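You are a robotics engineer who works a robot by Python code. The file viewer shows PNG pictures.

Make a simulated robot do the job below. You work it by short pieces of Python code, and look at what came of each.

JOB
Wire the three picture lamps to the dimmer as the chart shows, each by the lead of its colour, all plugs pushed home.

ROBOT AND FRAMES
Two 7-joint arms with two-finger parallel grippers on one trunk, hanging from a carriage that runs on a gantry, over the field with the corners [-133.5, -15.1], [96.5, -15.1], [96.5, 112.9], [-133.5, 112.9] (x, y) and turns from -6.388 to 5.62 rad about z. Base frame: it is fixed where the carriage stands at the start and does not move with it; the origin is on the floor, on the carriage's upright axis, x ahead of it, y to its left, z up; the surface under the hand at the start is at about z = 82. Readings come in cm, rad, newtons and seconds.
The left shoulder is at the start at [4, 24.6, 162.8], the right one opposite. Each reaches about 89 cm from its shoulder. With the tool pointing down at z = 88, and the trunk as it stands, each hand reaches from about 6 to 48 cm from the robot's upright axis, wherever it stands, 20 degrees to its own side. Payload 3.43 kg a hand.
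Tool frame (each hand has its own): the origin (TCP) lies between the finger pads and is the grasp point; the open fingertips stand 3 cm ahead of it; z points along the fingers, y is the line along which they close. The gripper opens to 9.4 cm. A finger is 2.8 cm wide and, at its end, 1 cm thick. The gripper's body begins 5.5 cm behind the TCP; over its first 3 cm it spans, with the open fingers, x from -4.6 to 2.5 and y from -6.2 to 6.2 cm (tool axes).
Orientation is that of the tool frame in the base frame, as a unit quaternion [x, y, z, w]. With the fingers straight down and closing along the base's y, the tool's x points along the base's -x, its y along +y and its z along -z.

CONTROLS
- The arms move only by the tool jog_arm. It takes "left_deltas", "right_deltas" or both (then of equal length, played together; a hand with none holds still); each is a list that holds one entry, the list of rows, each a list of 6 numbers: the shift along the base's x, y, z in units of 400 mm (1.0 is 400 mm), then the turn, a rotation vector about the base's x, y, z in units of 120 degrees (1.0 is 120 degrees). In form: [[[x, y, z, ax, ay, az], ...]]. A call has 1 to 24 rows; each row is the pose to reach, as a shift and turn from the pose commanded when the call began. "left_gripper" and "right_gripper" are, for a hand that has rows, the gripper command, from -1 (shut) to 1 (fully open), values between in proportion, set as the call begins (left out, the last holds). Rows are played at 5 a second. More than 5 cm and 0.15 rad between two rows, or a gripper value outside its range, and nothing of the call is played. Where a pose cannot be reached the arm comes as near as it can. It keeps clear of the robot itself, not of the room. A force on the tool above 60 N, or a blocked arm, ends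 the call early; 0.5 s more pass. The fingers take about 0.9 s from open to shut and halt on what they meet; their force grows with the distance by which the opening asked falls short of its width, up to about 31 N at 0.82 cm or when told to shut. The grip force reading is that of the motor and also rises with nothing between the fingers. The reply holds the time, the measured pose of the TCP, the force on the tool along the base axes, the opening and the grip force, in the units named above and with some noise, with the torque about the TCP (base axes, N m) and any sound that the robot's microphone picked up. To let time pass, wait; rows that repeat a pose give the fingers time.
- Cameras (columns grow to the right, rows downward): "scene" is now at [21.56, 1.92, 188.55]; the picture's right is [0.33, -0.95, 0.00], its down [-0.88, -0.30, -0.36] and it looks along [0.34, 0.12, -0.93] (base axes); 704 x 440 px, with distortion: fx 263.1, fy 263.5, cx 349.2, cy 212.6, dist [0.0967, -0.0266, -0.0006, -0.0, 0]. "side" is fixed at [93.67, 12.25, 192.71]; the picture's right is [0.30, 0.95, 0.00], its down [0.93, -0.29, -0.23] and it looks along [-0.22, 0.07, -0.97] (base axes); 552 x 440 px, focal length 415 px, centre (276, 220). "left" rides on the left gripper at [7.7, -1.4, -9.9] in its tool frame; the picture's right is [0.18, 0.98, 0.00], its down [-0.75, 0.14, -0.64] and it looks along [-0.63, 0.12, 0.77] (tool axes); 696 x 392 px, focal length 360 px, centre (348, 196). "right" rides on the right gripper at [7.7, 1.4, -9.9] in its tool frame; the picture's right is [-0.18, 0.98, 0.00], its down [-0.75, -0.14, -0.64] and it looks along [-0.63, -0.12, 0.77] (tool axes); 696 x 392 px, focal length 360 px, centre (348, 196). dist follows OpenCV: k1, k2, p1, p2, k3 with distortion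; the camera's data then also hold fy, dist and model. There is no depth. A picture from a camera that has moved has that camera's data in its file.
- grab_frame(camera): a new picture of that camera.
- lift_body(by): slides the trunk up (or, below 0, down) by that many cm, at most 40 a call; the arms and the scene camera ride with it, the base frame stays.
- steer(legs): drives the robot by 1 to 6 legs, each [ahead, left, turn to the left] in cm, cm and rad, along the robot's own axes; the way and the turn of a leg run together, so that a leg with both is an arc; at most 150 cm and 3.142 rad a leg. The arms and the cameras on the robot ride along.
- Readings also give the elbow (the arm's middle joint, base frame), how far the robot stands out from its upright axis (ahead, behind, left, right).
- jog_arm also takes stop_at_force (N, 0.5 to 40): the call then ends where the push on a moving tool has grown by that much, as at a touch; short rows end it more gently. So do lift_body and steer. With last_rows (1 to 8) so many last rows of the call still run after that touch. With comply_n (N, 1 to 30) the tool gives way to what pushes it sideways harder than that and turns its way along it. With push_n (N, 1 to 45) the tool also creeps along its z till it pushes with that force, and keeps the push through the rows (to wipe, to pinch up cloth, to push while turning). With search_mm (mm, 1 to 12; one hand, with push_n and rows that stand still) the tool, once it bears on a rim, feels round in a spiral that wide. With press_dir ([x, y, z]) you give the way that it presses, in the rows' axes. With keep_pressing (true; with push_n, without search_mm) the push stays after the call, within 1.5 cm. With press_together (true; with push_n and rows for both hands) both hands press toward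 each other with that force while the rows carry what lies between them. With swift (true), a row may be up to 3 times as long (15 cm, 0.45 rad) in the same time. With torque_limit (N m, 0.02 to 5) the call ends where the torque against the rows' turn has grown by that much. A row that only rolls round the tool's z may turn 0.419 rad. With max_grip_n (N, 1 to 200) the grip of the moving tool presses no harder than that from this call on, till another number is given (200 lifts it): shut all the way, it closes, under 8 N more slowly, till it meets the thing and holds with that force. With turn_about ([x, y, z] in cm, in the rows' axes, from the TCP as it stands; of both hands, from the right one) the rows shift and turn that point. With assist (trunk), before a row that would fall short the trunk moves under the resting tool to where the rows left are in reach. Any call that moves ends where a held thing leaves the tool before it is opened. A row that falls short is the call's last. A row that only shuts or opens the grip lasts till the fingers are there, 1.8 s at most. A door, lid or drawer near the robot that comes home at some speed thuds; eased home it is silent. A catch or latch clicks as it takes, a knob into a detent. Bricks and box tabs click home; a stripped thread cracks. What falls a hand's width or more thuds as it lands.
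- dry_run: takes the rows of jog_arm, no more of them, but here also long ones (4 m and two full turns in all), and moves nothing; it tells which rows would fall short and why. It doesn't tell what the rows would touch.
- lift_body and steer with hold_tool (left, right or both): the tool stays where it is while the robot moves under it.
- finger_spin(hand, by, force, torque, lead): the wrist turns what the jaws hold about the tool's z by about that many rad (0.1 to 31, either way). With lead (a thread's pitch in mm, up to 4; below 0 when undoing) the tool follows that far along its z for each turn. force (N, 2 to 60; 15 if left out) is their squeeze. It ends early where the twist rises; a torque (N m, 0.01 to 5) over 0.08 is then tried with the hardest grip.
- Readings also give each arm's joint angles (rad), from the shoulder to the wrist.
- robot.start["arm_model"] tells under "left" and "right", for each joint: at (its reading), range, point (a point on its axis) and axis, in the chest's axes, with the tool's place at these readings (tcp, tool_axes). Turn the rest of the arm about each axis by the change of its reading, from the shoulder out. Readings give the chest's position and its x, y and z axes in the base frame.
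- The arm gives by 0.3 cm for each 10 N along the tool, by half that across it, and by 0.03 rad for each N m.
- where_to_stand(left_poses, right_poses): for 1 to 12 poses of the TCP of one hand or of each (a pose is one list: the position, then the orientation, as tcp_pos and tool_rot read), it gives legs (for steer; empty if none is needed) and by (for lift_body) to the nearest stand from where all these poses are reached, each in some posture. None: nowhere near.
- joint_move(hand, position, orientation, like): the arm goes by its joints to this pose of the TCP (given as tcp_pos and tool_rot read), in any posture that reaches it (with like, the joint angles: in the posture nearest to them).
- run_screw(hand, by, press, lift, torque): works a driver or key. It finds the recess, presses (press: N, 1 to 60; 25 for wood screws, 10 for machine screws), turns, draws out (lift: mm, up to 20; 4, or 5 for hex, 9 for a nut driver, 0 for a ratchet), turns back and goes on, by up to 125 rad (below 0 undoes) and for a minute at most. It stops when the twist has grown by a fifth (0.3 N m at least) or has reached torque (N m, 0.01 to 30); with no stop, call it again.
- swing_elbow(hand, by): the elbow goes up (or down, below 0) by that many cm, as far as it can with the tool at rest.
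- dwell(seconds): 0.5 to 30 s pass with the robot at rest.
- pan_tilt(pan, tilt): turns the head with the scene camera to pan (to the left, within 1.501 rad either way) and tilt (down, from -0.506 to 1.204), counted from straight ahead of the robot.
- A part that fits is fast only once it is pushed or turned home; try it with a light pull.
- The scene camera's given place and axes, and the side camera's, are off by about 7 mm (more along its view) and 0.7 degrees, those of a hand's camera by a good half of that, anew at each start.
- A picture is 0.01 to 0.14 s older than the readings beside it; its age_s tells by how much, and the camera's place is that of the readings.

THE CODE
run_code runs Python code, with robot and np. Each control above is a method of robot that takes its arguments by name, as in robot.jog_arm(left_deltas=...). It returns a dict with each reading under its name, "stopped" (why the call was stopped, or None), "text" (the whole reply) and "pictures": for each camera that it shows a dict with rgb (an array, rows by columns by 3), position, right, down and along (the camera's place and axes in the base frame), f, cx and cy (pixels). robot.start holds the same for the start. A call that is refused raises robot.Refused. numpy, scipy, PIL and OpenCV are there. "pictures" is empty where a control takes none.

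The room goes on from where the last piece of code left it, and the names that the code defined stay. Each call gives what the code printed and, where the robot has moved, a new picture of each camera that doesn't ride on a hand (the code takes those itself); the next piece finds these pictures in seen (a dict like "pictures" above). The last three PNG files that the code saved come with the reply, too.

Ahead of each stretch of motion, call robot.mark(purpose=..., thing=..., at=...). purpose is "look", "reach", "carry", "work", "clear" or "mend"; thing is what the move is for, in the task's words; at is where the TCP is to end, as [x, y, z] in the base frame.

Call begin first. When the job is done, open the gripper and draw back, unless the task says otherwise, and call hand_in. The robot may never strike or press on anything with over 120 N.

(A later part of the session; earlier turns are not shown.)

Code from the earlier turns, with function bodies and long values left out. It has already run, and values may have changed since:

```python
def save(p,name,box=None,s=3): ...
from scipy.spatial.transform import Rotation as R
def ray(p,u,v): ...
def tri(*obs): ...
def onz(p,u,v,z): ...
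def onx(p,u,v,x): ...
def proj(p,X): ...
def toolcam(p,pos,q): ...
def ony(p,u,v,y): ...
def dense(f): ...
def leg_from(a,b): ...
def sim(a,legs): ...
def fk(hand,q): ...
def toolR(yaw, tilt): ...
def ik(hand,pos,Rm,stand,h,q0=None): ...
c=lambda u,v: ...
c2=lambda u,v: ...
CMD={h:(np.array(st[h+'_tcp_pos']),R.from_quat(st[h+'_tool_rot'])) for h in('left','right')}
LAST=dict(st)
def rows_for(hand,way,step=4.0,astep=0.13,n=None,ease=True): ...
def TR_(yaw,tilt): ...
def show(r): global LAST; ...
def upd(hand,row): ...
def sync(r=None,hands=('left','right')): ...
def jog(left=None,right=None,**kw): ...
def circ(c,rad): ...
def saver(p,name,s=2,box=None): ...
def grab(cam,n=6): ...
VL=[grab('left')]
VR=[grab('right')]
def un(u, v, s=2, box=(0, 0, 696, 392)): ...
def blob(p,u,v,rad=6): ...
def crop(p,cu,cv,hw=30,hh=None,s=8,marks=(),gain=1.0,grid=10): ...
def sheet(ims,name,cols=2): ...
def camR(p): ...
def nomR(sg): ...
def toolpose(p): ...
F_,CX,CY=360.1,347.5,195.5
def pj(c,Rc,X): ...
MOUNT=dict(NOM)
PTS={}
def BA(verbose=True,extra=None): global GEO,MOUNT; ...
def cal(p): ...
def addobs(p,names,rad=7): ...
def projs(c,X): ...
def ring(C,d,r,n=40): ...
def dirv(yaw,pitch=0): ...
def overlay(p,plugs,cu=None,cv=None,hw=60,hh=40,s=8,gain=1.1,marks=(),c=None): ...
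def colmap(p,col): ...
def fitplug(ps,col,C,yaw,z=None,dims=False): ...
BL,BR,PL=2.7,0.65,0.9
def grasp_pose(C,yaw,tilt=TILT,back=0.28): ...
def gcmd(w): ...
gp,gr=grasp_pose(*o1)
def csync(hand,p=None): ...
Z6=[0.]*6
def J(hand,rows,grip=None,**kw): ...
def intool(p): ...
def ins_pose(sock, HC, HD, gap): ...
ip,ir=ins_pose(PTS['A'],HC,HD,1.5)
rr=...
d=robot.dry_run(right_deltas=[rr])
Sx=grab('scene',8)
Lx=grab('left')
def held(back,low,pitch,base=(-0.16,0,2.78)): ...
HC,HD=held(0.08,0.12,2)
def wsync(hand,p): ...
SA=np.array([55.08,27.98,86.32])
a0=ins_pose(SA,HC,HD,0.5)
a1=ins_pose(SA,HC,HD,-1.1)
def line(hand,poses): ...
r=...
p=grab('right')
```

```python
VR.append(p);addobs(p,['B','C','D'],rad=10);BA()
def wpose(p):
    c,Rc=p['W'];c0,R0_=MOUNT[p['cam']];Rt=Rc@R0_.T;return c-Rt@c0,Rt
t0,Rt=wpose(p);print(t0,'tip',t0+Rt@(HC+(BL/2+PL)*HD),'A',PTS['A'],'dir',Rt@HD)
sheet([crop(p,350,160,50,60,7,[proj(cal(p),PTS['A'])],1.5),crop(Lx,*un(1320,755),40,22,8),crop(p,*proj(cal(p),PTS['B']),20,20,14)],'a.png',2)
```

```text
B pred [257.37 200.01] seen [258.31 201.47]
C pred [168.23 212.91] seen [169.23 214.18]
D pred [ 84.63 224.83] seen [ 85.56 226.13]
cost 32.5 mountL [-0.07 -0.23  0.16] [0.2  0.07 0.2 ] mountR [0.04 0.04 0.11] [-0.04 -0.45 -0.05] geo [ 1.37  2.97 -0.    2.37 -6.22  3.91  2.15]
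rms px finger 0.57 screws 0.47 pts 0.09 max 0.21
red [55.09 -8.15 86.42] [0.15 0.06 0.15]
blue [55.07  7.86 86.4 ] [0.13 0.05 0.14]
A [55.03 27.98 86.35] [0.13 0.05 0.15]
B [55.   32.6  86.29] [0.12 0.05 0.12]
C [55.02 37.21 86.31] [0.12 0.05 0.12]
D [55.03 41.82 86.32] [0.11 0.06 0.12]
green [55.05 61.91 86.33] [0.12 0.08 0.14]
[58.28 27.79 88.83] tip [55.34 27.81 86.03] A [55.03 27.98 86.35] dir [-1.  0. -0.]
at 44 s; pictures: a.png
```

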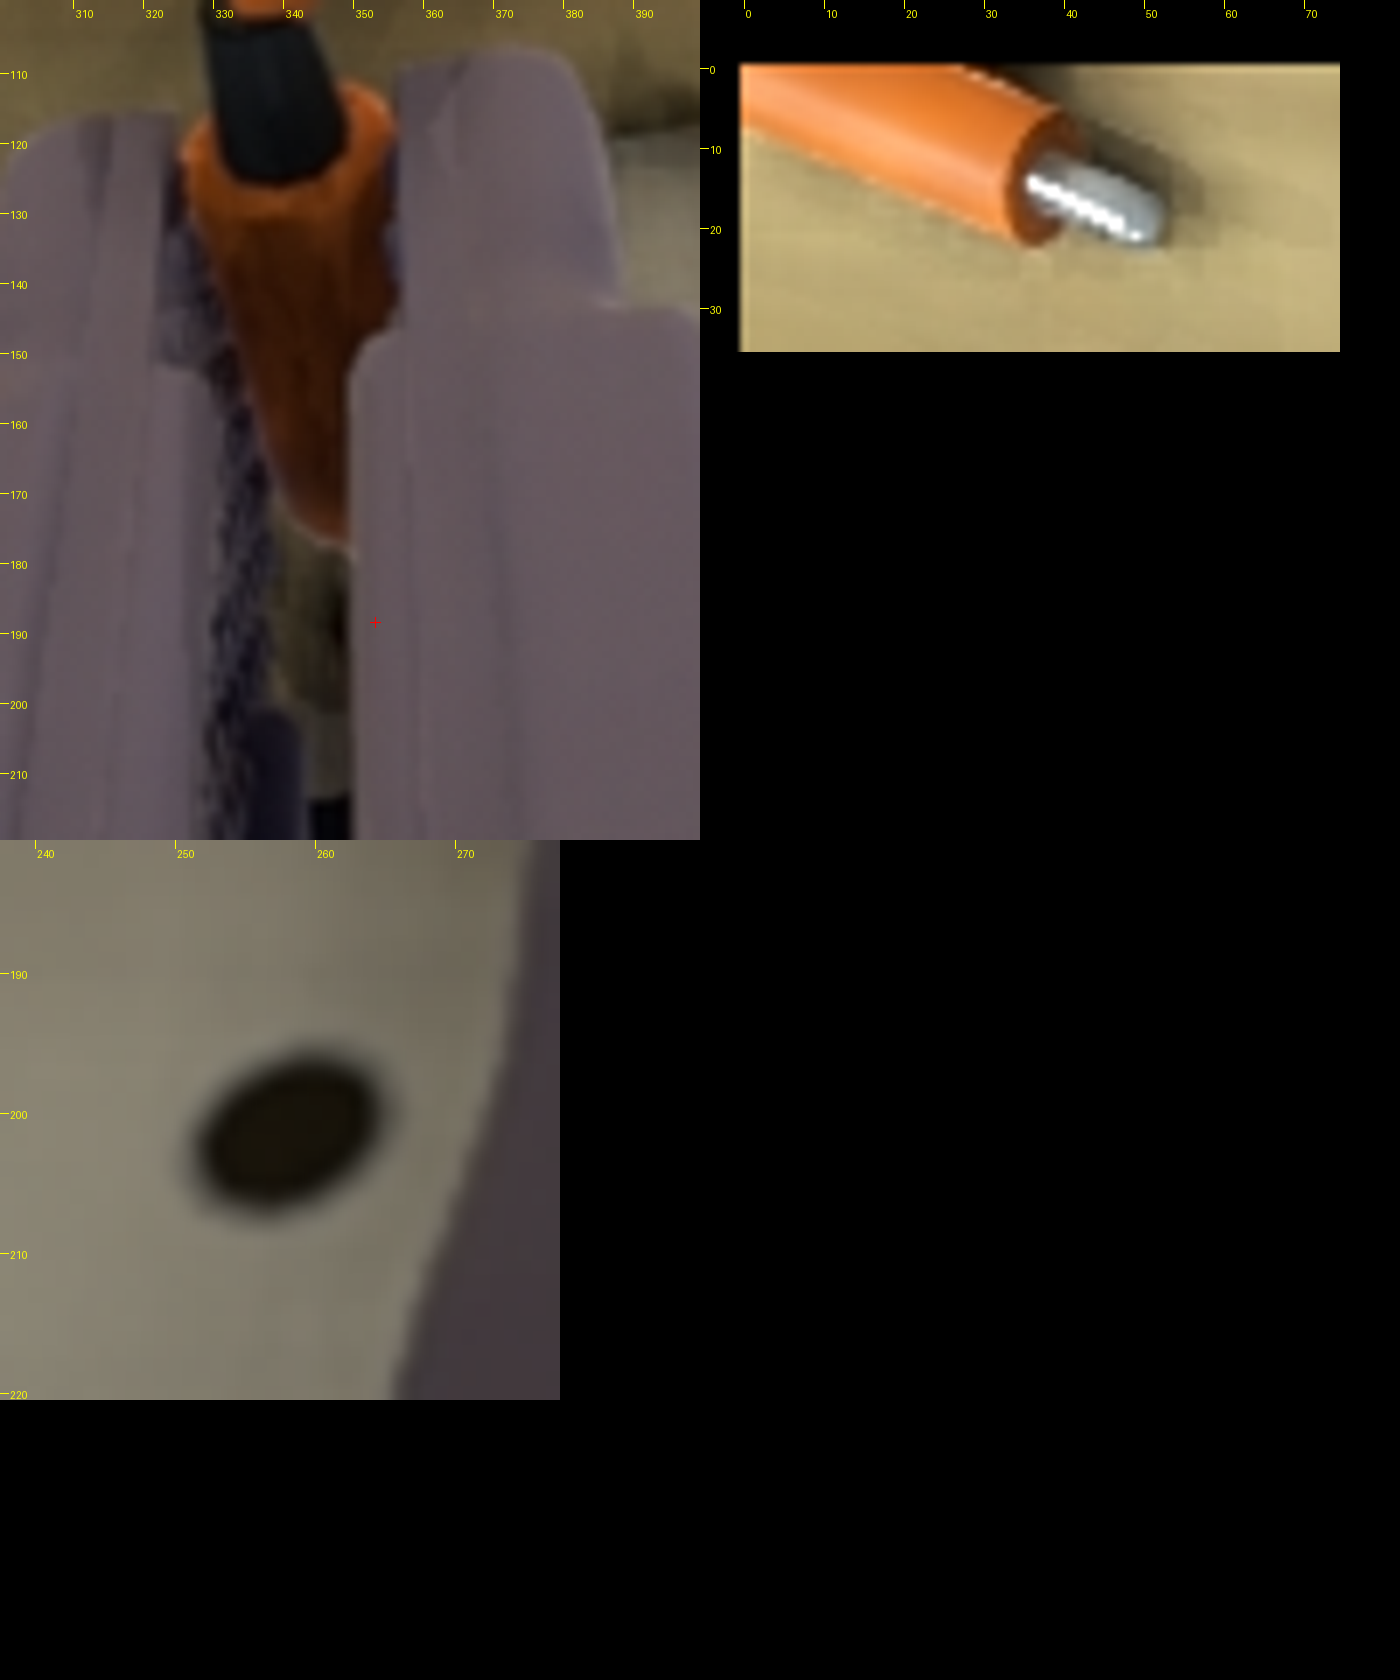

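```python
PL=1.0
def rel(*ds): return [[d[0]/40,d[1]/40,d[2]/40,0.,0.,0.] for d in ds]
CMD['right']=(np.array([58.3,27.9,88.87]),a0[1])
r=J('right',rel((0.15,0.05,0.2),(0.15,0.13,0.52),(0.15,0.13,0.52)))
p=grab('right');VR.append(p);addobs(p,['B','C','D'],rad=10);BA(False)
def report(p,name):
    t0,Rt=wpose(p) if 'W' in p else toolpose(p);tip=t0+Rt@(HC+(BL/2+PL)*HD);print('tcp',t0,'cmd',CMD[p['cam']][0],'tip',tip,name,PTS[name],'dir',Rt@HD)
report(p,'A')
overlay(p,[(HC,HD)],hw=60,hh=60,s=9,gain=1.5,c=intool(p),marks=[proj(cal(p),PTS['A'])]).save('a.png')
```

```text
left [71.09, -25.12, 99.77] [0.995, -0.002, -0.104, -0.001] F [-0.6, -0.1, 0.6] w 9.38 0.1
right [58.27, 27.98, 89.44] [0.994, 0.0, -0.113, -0.002] F [-1.0, 0.6, 0.2] w 1.14 31.2
t 44.8 stopped None base [95.43, 10.97, 3.136] chest [95.5, 11.03, 146.81]
["right joints allow a turn about the tool's z of: [2.618, -5.76]", 'stops so far: 1']
B pred [261.15 192.06] seen [260.82 191.41]
C pred [173.58 204.91] seen [173.4  204.31]
D pred [ 91.19 216.98] seen [ 91.27 216.39]
tcp [58.3  27.87 89.42] cmd [58.45 28.03 89.39] tip [55.26 27.88 86.63] A [55.04 27.98 86.34] dir [-1.  0. -0.]
at 45 s; pictures: scene, side, a.png
```

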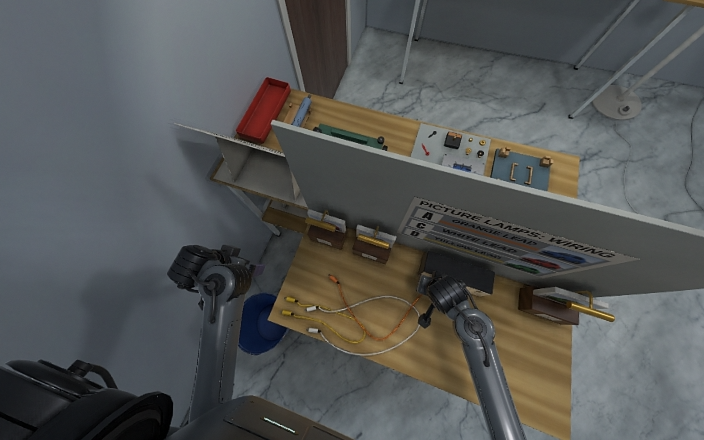

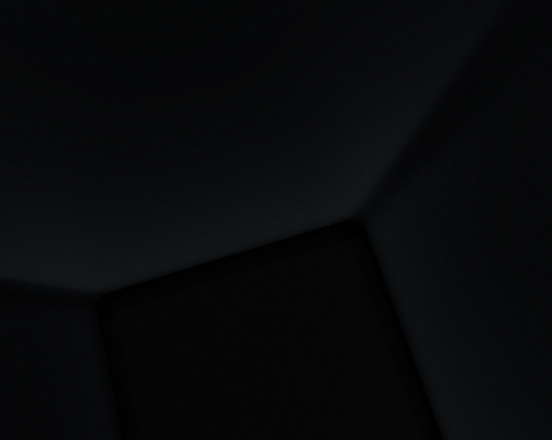

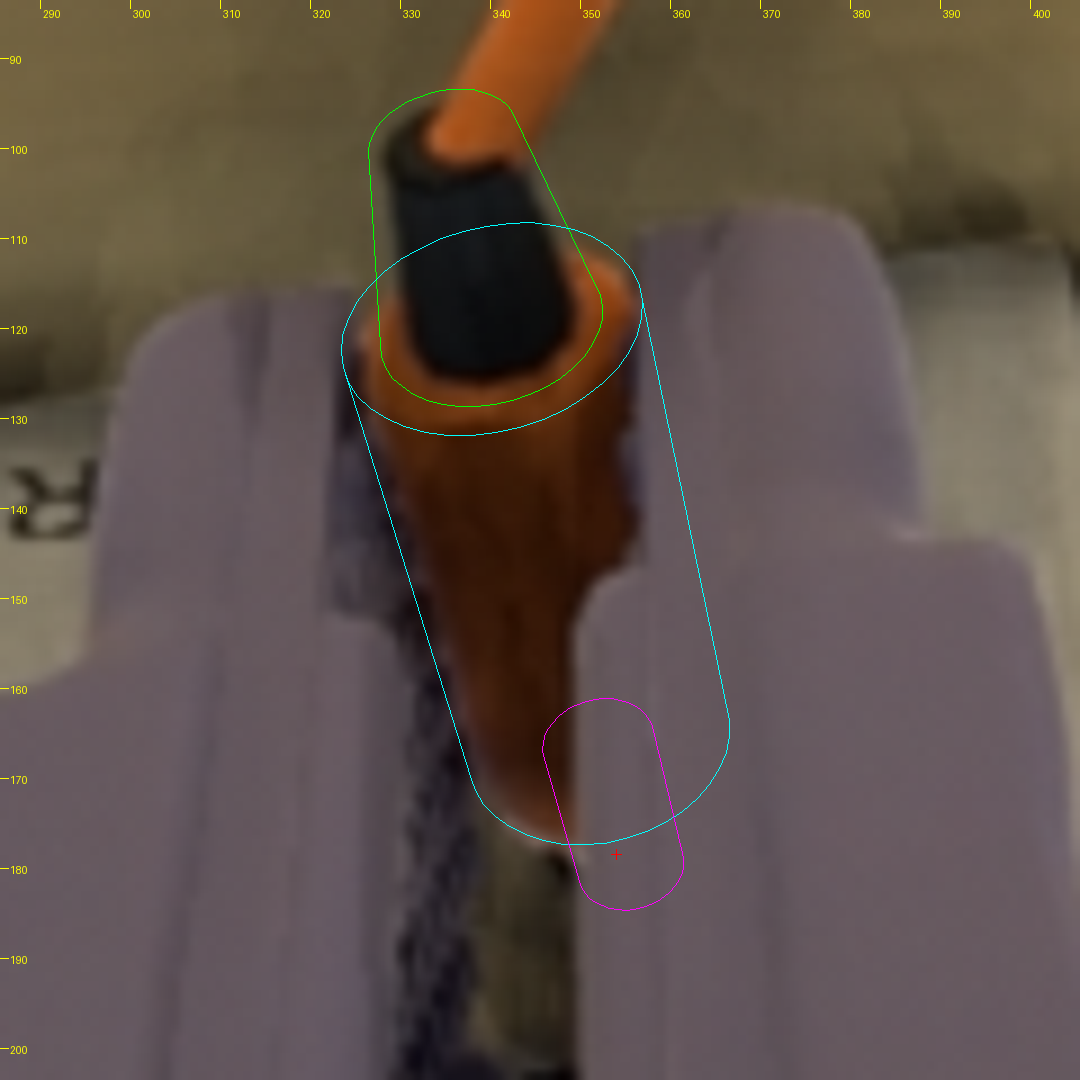

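```python
r=J('right',[Z6]*2,push_n=15,search_mm=3,press_dir=[-1,0,0])
print(r['right_ft_torque'])
p=grab('right');VR.append(p);addobs(p,['B','C','D'],rad=10);BA(False);report(p,'A')
overlay(p,[(HC,HD)],hw=60,hh=60,s=9,gain=1.5,c=intool(p),marks=[proj(cal(p),PTS['A'])]).save('a.png')
```

```text
left [71.12, -25.31, 99.8] [0.995, -0.002, -0.104, -0.001] F [-0.5, 0.6, -0.3] w 9.38 0.0
right [57.24, 27.93, 89.45] [0.996, 0.001, -0.089, -0.008] F [3.8, -0.5, -0.8] w 1.14 30.6
t 48.2 stopped stopped in row 2 (right hand): it sank and bears again, or is held from two sides; the commanded pose is now the measured one base [95.42, 10.98, 3.136] chest [95.6, 10.95, 146.74]
["right joints allow a turn about the tool's z of: [2.793, -5.934]", 'the right tool went since the first touch: [-0.77, -0.01, 0.1]', 'heard: snap', 'stops so far: 1', 'stopped in row 2 (right hand): it sank and bears again, or is held from two sides; the commanded pose is now the measured one']
[-0.01, -0.06, 0.0]
B pred [254.84 179.95] seen [254.87 180.26]
C pred [163.52 192.72] seen [163.71 192.95]
D pred [ 78.16 204.63] seen [ 78.49 204.82]
tcp [57.19 27.93 89.38] cmd [57.24 27.93 89.45] tip [54.28 27.97 86.45] A [55.03 27.98 86.34] dir [-1.   -0.   -0.05]
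at 48 s; pictures: scene, side, a.png
```

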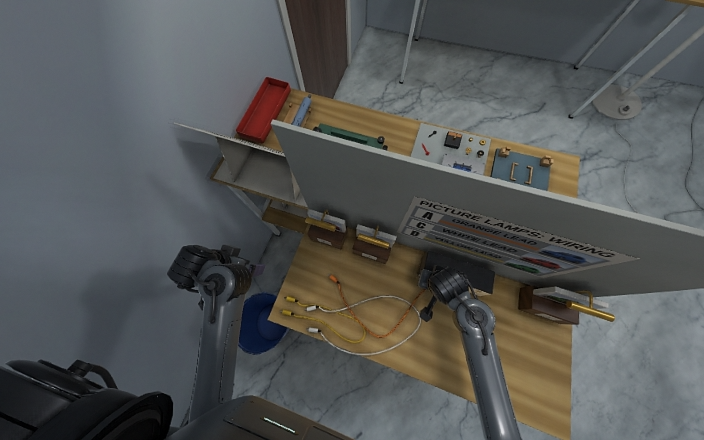

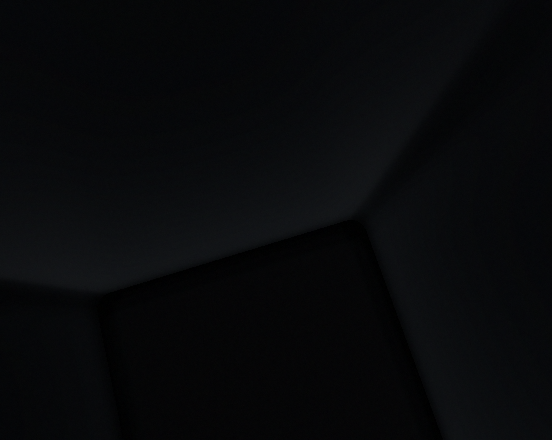

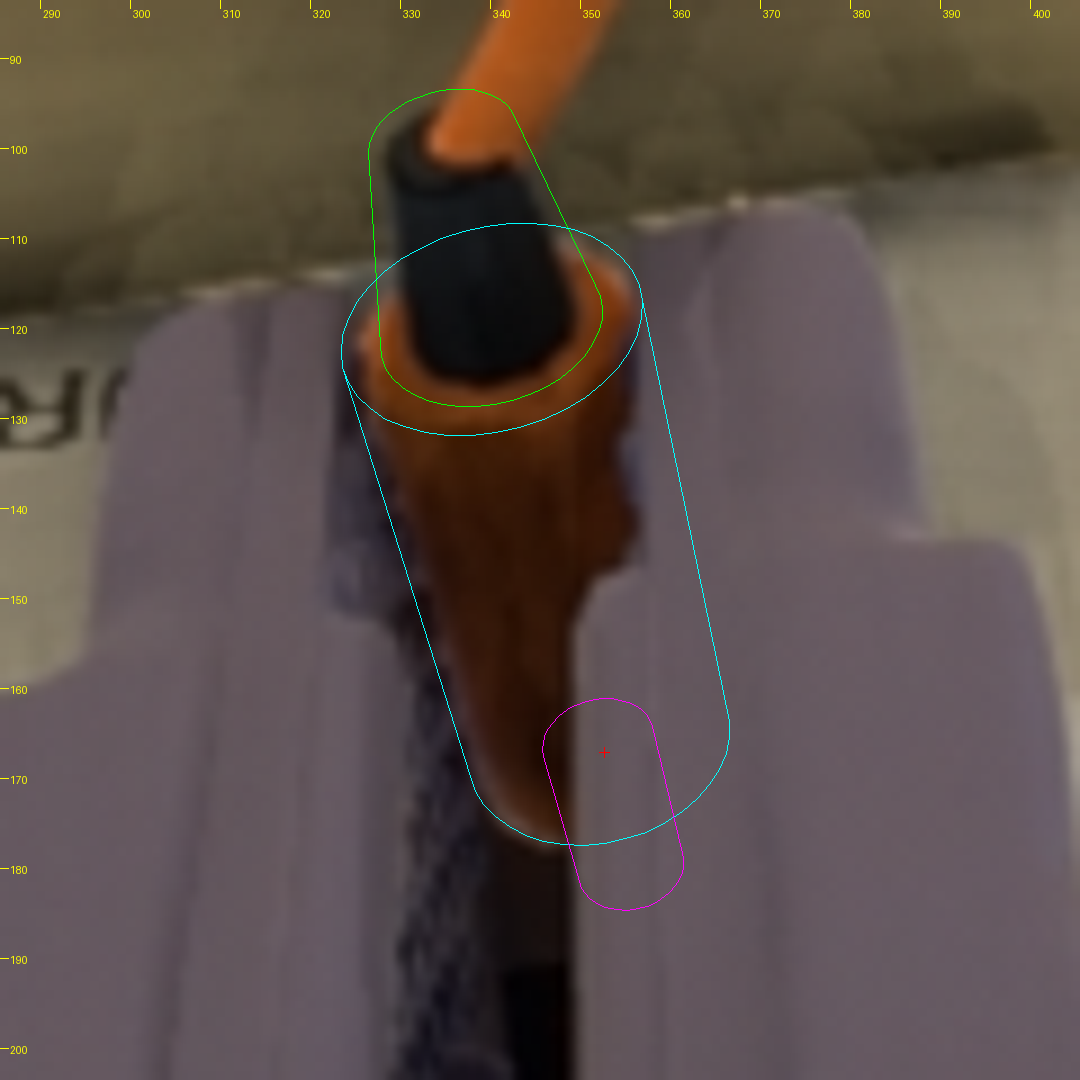

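```python
robot.mark(purpose='work',thing='orange plug in dimmer A, light pull',at=(CMD['right'][0]+[0.1,0,0]).tolist())
r=J('right',rel((0.06,0,0),(0.1,0,0),(0.1,0,0),(0.1,0,0)))
p=grab('right');VR.append(p);addobs(p,['B','C','D'],rad=10);BA(False);report(p,'A')
```

```text
left [71.09, -25.3, 99.81] [0.995, -0.002, -0.104, -0.001] F [-0.4, -0.4, -0.2] w 9.38 0.0
right [57.25, 27.93, 89.44] [0.996, 0.002, -0.09, -0.008] F [0.6, 0.6, -2.4] w 1.14 31.1
t 49.0 stopped None base [95.43, 10.98, 3.136] chest [95.58, 10.95, 146.74]
["right joints allow a turn about the tool's z of: [2.967, -5.934]", 'stops so far: 1']
B pred [254.85 180.15] seen [254.9 180.3]
C pred [163.67 192.92] seen [163.84 193.01]
D pred [ 78.47 204.83] seen [ 78.73 204.9 ]
tcp [57.19 27.93 89.37] cmd [57.34 27.93 89.45] tip [54.28 27.98 86.45] A [55.02 27.98 86.34] dir [-1.    0.   -0.05]
at 49 s; pictures: scene, side
```

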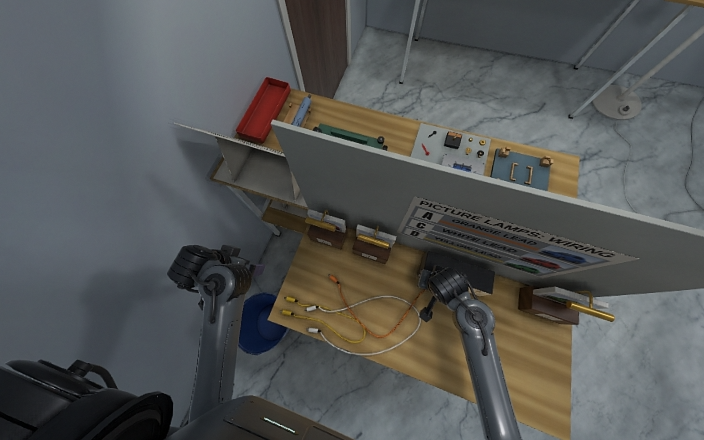

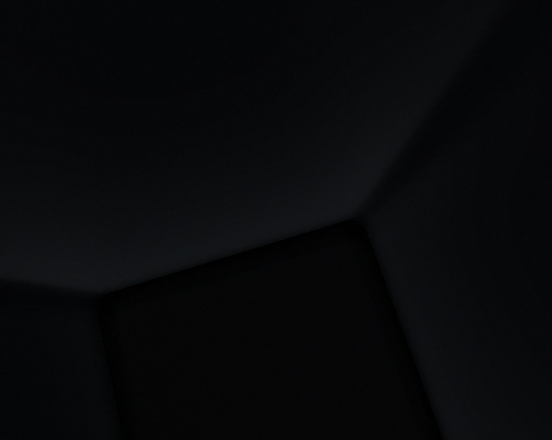

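```python
r=J('right',rel((0.11,0,0),(0.11,0,0),(0.11,0,0)))
p=grab('right');print([np.round(blob(p,*proj(cal(VR[-1]),PTS[n]),rad=10),2) for n in 'BCD'])
Sx=grab('scene',8)
for uv in((329.5,275),(338.5,282.5)):print(onz(Sx,*uv,82.65))
for n,uv in dict(red=(325,241.5),blue=(369,257)).items():print(n,proj(Sx,PTS[n]))
sheet([crop(Sx,340,270,50,50,10,[proj(Sx,PTS['red']),proj(Sx,PTS['blue'])],1.5)],'s.png',1)
```

```text
left [71.11, -25.21, 99.84] [0.995, -0.002, -0.104, -0.001] F [0.1, 0.0, 0.8] w 9.38 0.0
right [57.25, 27.93, 89.45] [0.996, 0.002, -0.09, -0.008] F [-1.5, -0.4, -6.3] w 1.14 30.7
t 49.7 stopped None base [95.43, 10.97, 3.136] chest [95.56, 10.94, 146.74]
["right joints allow a turn about the tool's z of: [2.967, -5.934]", 'stops so far: 1']
[array([254.9 , 180.31]), array([163.8 , 193.08]), array([ 78.6 , 205.04])]
[64.15 -1.12 82.65]
[65.45  2.54 82.65]
red [318.52 240.41]
blue [363.87 255.55]
at 50 s; pictures: scene, side, s.png
```

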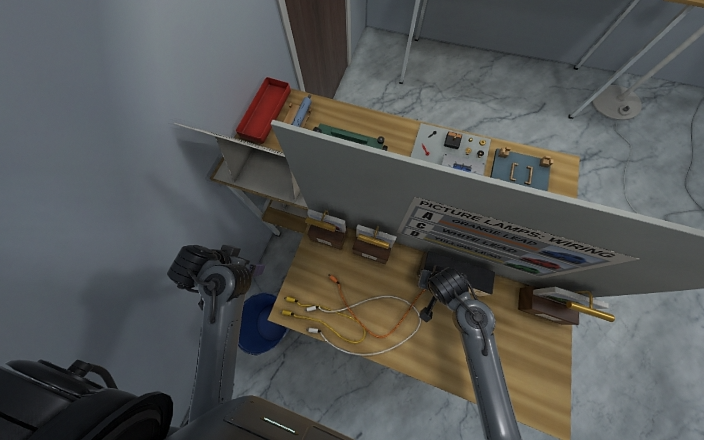

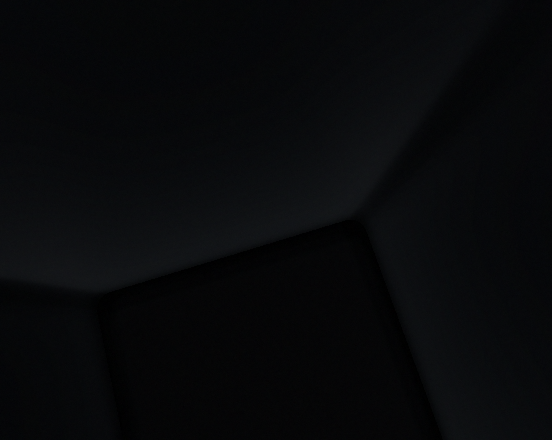

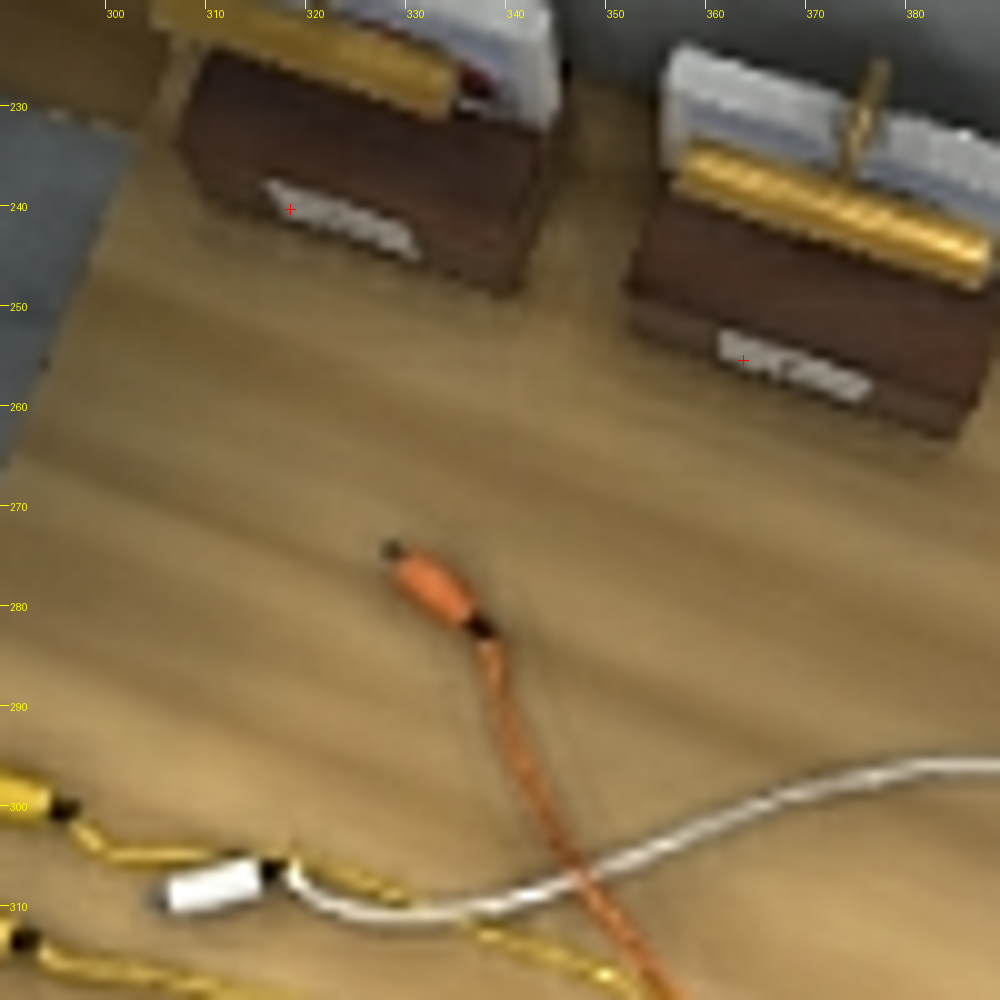

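```python
SOFF=np.array([5.3,0.5])
def sc(p,u,v,z=82.65):return onz(p,u-SOFF[0],v-SOFF[1],z)
t_,e_=sc(Sx,328,274.2),sc(Sx,338.8,283);print(t_,e_,np.arctan2(*(t_-e_)[[1,0]]))
Lx=grab('left');print(onz(cal(Lx),36.7,14,82.65),onz(cal(Lx),52,19.3,82.65))
o2=((t_+e_)/2,float(np.arctan2(*(t_-e_)[[1,0]])));print(o2)
def camat(hand,pos,rot):
    c0,Rc=MOUNT[hand];Rm=rot.as_matrix();Rc=Rm@Rc
    return dict(position=np.array(pos)+Rm@c0,right=Rc[:,0],down=Rc[:,1],along=Rc[:,2],f=F_,cx=CX,cy=CY)
for pos in[(64,28,95),(66,28,97),(66,27,94)]:
    c_=camat('right',pos,TR_(np.pi,15));print(pos,proj(c_,PTS['blue']),proj(c_,PTS['A']))
gp,gr=grasp_pose(*o2);pre=gp+[0,0.5,4.0]
c0=CMD['right'][0]
rr=rows_for('right',[(c0+[0.8,0,3],CMD['right'][1]),((66,28,96),TR_(np.pi,14))],step=2.5)
lr=rows_for('left',[((67,-8,95),TR_(-2.35,14)),(pre,gr)],step=3.4,astep=0.11)
print(len(rr),len(lr));rr=rr+[rr[-1]]*(len(lr)-len(rr))
d=robot.dry_run(left_deltas=[lr],right_deltas=[rr]);print(d['text'])
print(ik('left',gp,gr.as_matrix(),(95.5,11,np.pi),146.8,LAST['left_joint angles']))
```

```text
[64.47 -3.42 82.65] [65.98  0.98 82.65] -1.9011960168238957
[64.87 -2.83 82.65] [64.68 -3.75 82.65]
(array([65.23, -1.22, 82.65]), -1.9011960168238957)
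(64, 28, 95) [683.88 112.09] [363.87 161.03]
(66, 28, 97) [650.5  113.76] [365.54 157.64]
(66, 27, 94) [658.3  147.93] [355.07 191.33]
6 13
every row is in reach
(array([-0.18, -0.18, -0.56,  1.45,  1.36, -1.05,  0.47]), np.float64(0.0), np.float64(0.11), array([ 94.73,  -5.78, 113.86]))
at 50 s; pictures: scene, side
```

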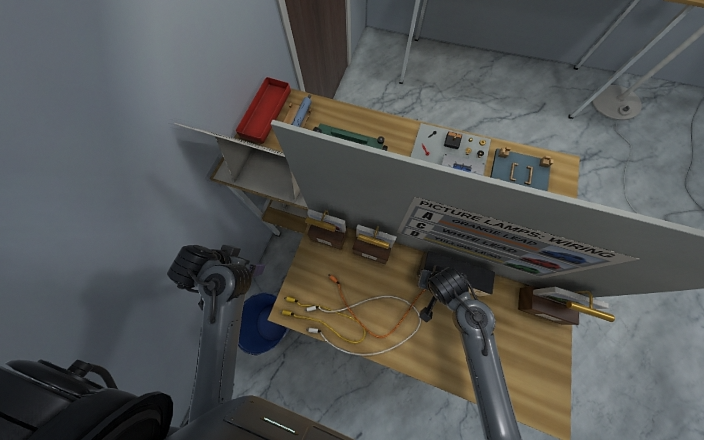

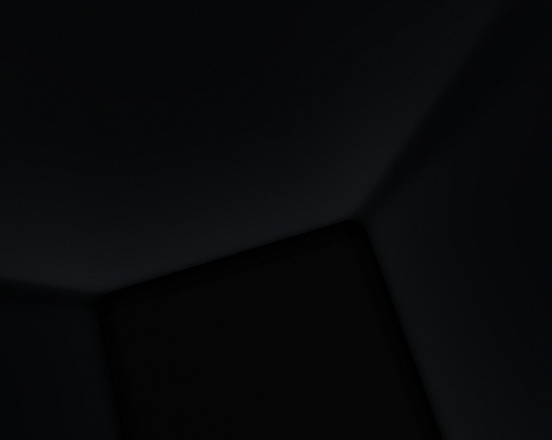

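```python
o2=(np.array([65.2,-1.45,82.65]),-1.84);gp,gr=grasp_pose(*o2);pre=gp+[0,0.5,4.0]
CMD['left']=(np.array([71.1,-25.15,99.8]),CMD['left'][1])
robot.mark(purpose='clear',thing='orange plug in dimmer A',at=[66,28,96])
r=J('right',[Z6],grip=gcmd(3.0))
c0=CMD['right'][0]
rr=rows_for('right',[(c0+[0.8,0,3],CMD['right'][1]),((66,28,96),TR_(np.pi,14))],step=2.2)
lr=rows_for('left',[((67,-8,95),TR_(-2.3,14)),(pre,gr)],step=3.4,astep=0.11)
rr=rr+[rr[-1]]*(len(lr)-len(rr))
robot.mark(purpose='reach',thing='orange lead, plug for the blue car lamp',at=gp.tolist())
r=jog(lr,rr,left_gripper=gcmd(3.0));print(r['left_joint angles'])
VR.append(grab('right'));VL.append(grab('left'));p=VL[-1];print(toolpose(p)[0],CMD['left'][0])
saver(VR[-1],'r.png');saver(p,'l.png')
o2=fitplug([p],'orange',*o2,z=82.65)
overlay(p,[(o2[0],dirv(o2[1]))],hw=60,hh=60,s=8).save('a.png')
```

```text
left [71.1, -25.2, 99.82] [0.995, -0.002, -0.104, -0.001] F [-0.5, 0.1, -0.4] w 9.38 0.1
right [57.25, 27.93, 89.45] [0.996, 0.002, -0.092, -0.008] F [0.9, 0.1, 0.1] w 3.0 0.0
t 50.9 stopped None base [95.43, 10.97, 3.136] chest [95.55, 10.94, 146.74]
["right joints allow a turn about the tool's z of: [2.793, -5.934]", 'stops so far: 1']
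left [65.56, 0.21, 89.47] [0.789, 0.6, -0.106, 0.08] F [0.1, -0.2, 0.5] w 2.96 0.0
right [66.01, 27.98, 95.97] [0.992, 0.001, -0.123, 0.001] F [0.7, 0.2, -0.3] w 3.0 0.2
t 54.0 stopped None base [95.43, 10.97, 3.136] chest [95.53, 11.02, 146.73]
["left joints allow a turn about the tool's z of: [6.283, -1.745]", "right joints allow a turn about the tool's z of: [4.014, -5.585]", 'stops so far: 1']
[0.183, 0.312, -1.272, 1.634, 1.206, -1.696, 1.335]
[65.49  0.14 89.55] [65.48  0.07 89.4 ]
fit [65.42  -1.274 -1.916] -0.6
at 54 s; pictures: scene, side, r.png, l.png, a.png
```

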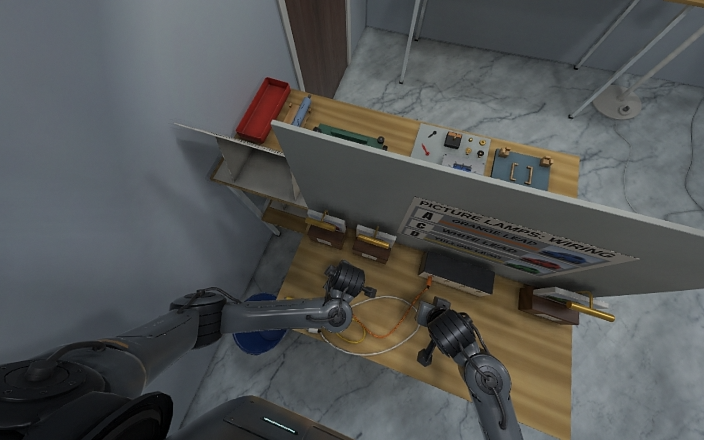

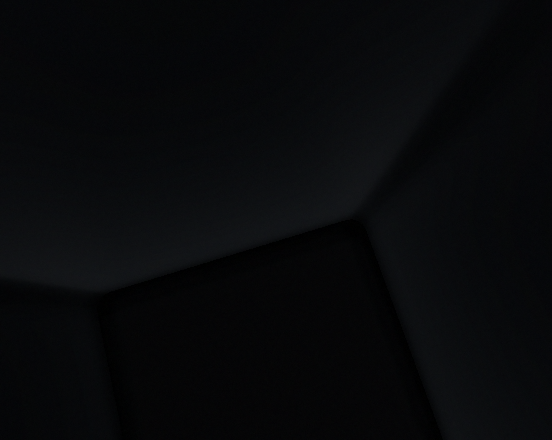

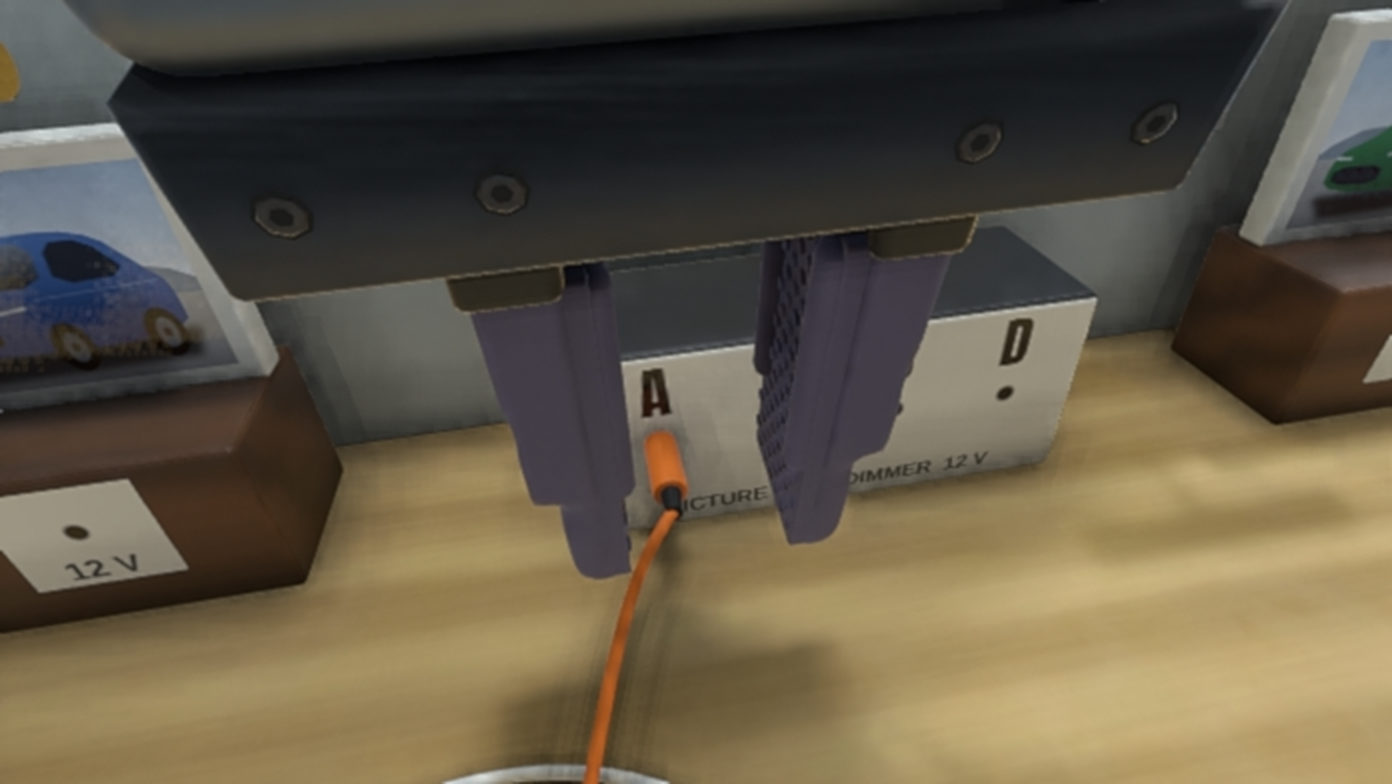

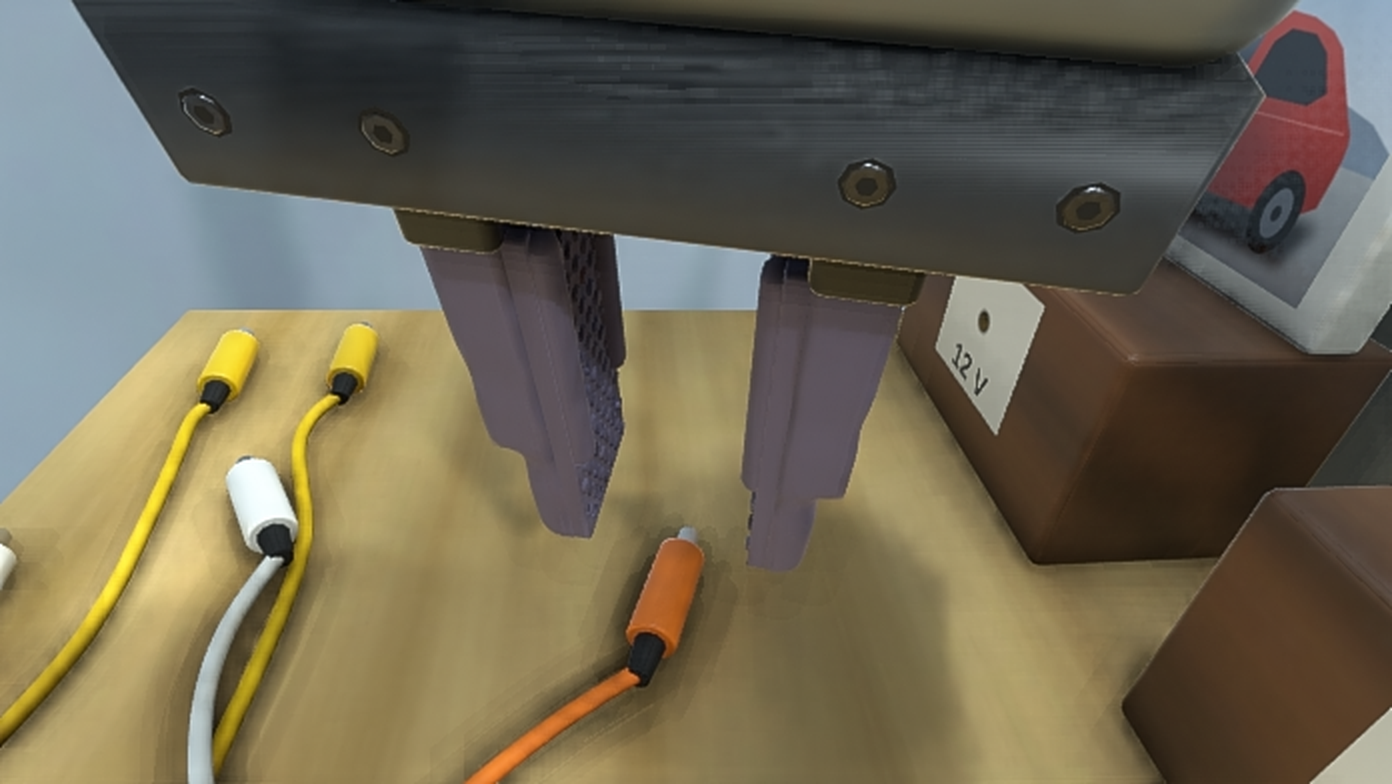

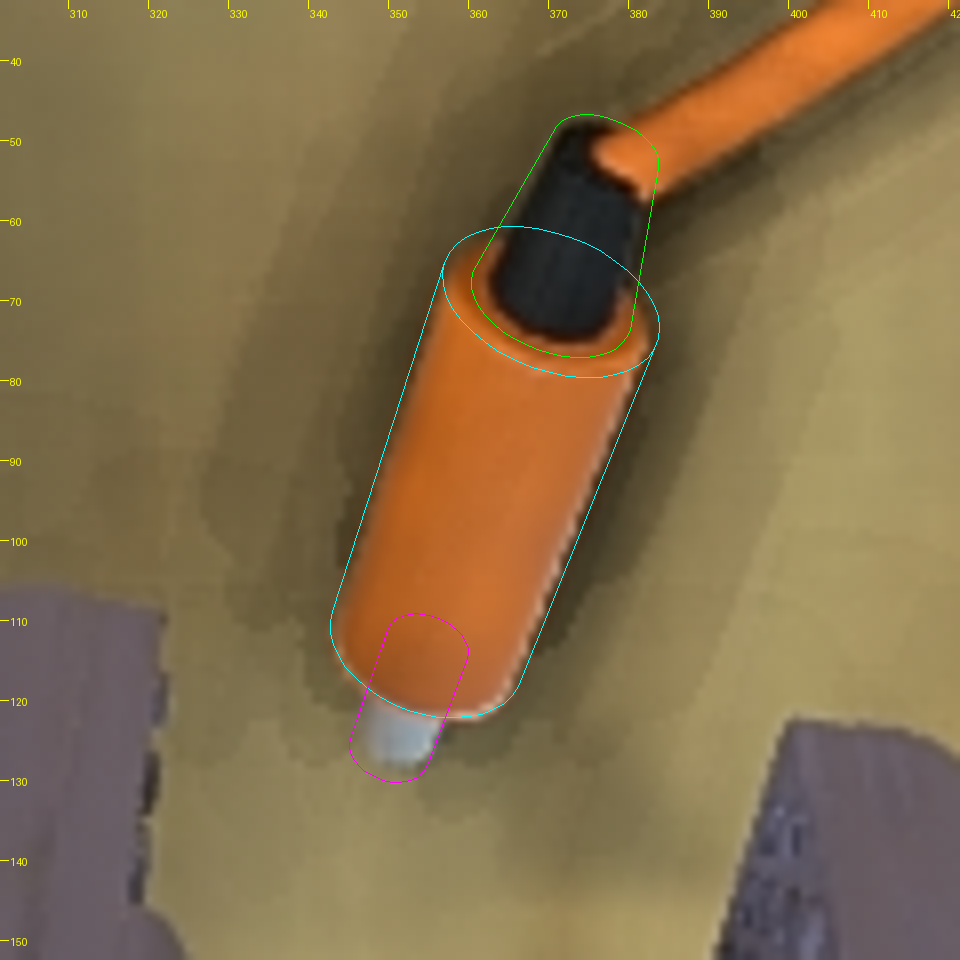

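```python
addobs(VL[-1],['red'],rad=8);addobs(VR[-1],['blue','D'],rad=9);BA()
o2=fitplug([VL[-1]],'orange',*o2,z=82.63);print(wpose(VL[-1])[0])
gp,gr=grasp_pose(*o2)
CMD['left']=(CMD['left'][0]+[0.03,0.07,0.07],CMD['left'][1])
r=J('left',rows_for('left',[(gp+[0,0.1,1.6],gr),(gp,gr)],n=6),stop_at_force=5)
if not r['stopped']:
    r=J('left',[Z6],grip=-1)
    p=grab('left');t0,Rt=toolpose(p);print(t0,gp);G=p
    t0=(t0+np.array(r['left_tcp_pos'])+gp)/3
    print(Rt.T@(o2[0]-t0),Rt.T@dirv(o2[1]))
    HC,HD=held(0,0,0)
    overlay(p,[(HC,HD)],hw=60,hh=60,s=8,gain=1.5,c=intool(p)).save('a.png')
```

```text
red pred [199.51 230.34] seen [203.52 230.61]
blue pred [657.22 125.16] seen [657.24 125.14]
D pred [193.5  193.96] seen [192.99 194.84]
cost 40.3 mountL [ 0.01 -0.26  0.02] [0.21 0.13 0.15] mountR [ 0.12  0.05 -0.02] [-0.02 -0.41 -0.06] geo [ 1.38  2.99  0.05  2.39 -6.31  3.95  2.17]
rms px finger 0.57 screws 0.47 pts 0.10 max 0.25
red [55.26 -8.15 86.5 ] [0.06 0.06 0.08]
blue [55.23  7.86 86.51] [0.06 0.04 0.1 ]
A [55.17 27.97 86.46] [0.08 0.04 0.11]
B [55.13 32.59 86.4 ] [0.06 0.03 0.08]
C [55.14 37.2  86.41] [0.06 0.04 0.08]
D [55.14 41.81 86.42] [0.06 0.05 0.08]
green [55.16 61.9  86.45] [0.08 0.07 0.11]
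fit [65.382 -1.274 -1.921] -0.62
[65.46  0.14 89.58]
left [65.74, -0.2, 85.37] [0.813, 0.568, -0.107, 0.074] F [0.0, -0.2, -0.4] w 2.96 0.1
right [66.02, 27.98, 95.97] [0.992, 0.001, -0.123, 0.001] F [0.5, 0.1, 0.1] w 3.0 0.0
t 56.1 stopped None base [95.43, 10.97, 3.136] chest [95.53, 11.02, 146.73]
["left joints allow a turn about the tool's z of: [6.283, -1.745]", 'stops so far: 1']
left [65.77, -0.19, 85.37] [0.814, 0.566, -0.108, 0.073] F [0.3, 0.8, 0.3] w 1.07 31.1
right [66.03, 27.99, 95.96] [0.992, 0.001, -0.123, 0.001] F [0.4, 0.1, -0.8] w 3.0 0.0
t 57.0 stopped None base [95.43, 10.97, 3.136] chest [95.54, 11.03, 146.73]
["left joints allow a turn about the tool's z of: [6.283, -1.745]", 'stops so far: 1']
[65.7  -0.36 85.38] [65.74 -0.28 85.38]
[-0.32  0.02  2.93] [-0.97  0.01  0.26]
at 57 s; pictures: scene, side, a.png
```

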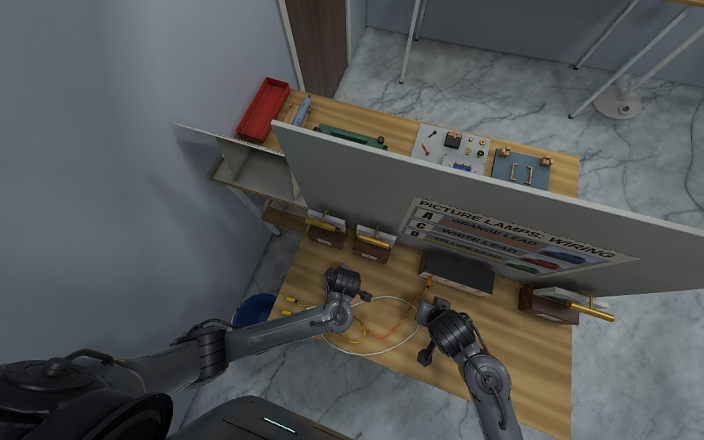

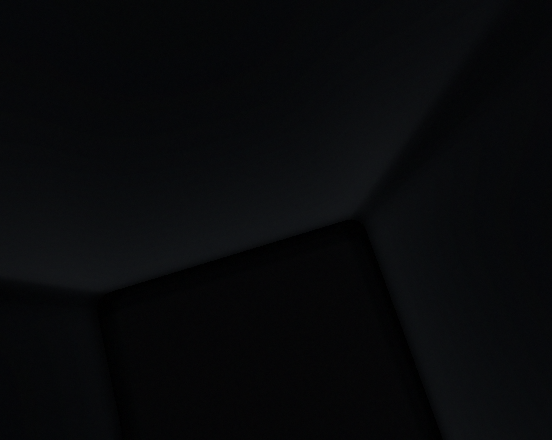

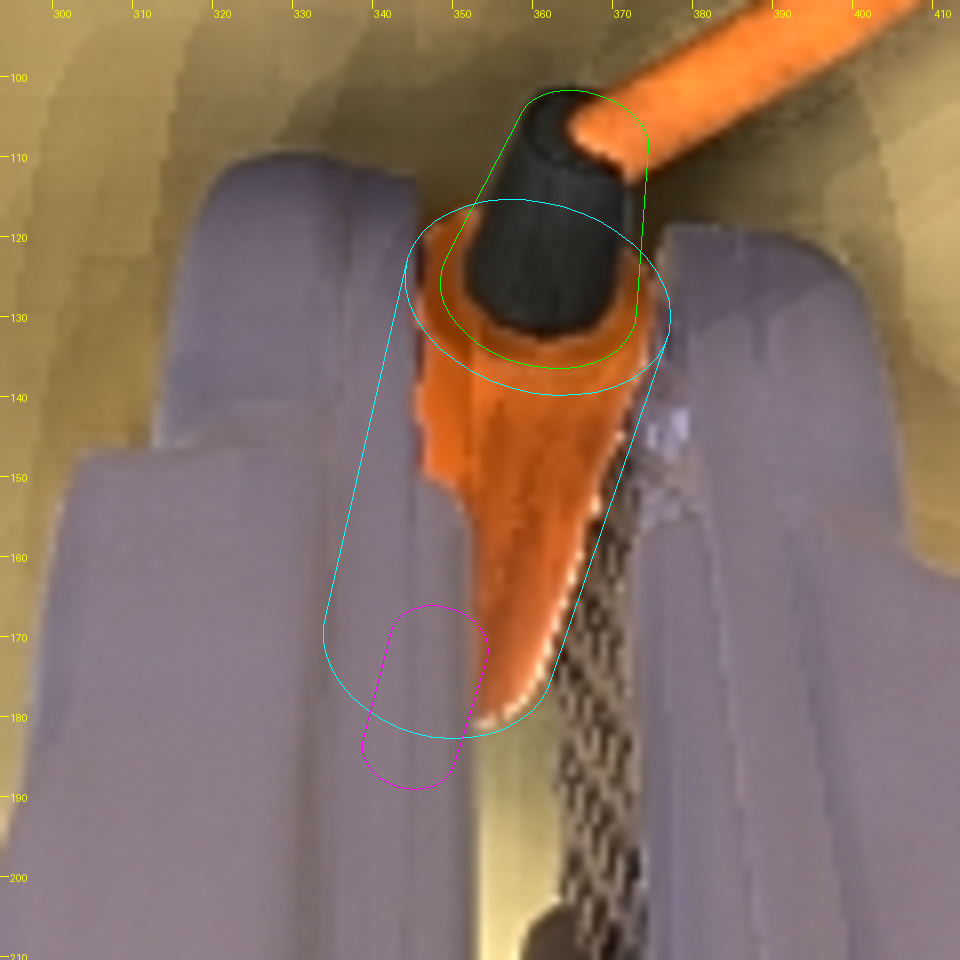

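```python
HB=(-0.21,0,2.87);HC,HD=held(0,0.05,1,HB)
ip,ir=ins_pose(PTS['blue'],HC,HD,1.0);print(ip)
lr=rows_for('left',[(gp+[-0.3,0.5,3.0],gr),((62,5,89.8),TR_(-2.7,14.5)),(ip,ir)],step=2.0,astep=0.1);lr+=[lr[-1]]
print(len(lr));d=robot.dry_run(left_deltas=[lr]);print(d['text'])
if 'every row' in d['text']:
    robot.mark(purpose='carry',thing='orange lead, plug to the blue car lamp',at=ip.tolist())
    r=J('left',lr)
    VL.append(grab('left'));p=VL[-1];VR.append(grab('right'));report(p,'blue')
    saver(p,'l.png');t0,Rt=toolpose(p)
    sheet([overlay(p,[(HC,HD)],hw=50,hh=60,s=7,gain=1.4,c=intool(p),marks=[proj(cal(p),PTS['blue'])]),overlay(VR[-1],[(t0+Rt@HC,Rt@HD)],hw=50,hh=50,s=8,gain=1.4,marks=[proj(cal(VR[-1]),PTS['blue'])])],'a.png')
```

```text
[59.48  7.86 89.29]
16
every row is in reach
left [59.63, 7.72, 89.12] [0.993, 0.0, -0.12, -0.002] F [-0.5, -0.1, -0.2] w 1.07 30.7
right [66.03, 28.0, 95.96] [0.992, 0.001, -0.123, 0.001] F [1.1, 0.3, 0.1] w 3.0 0.1
t 60.4 stopped None base [95.43, 10.98, 3.136] chest [95.54, 11.03, 146.73]
["left joints allow a turn about the tool's z of: [6.283, -1.396]", 'stops so far: 1']
tcp [59.75  7.83 89.11] cmd [59.48  7.86 89.29] tip [56.51  7.84 86.32] blue [55.23  7.86 86.51] dir [-1.  0. -0.]
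at 60 s; pictures: scene, side, l.png, a.png
```

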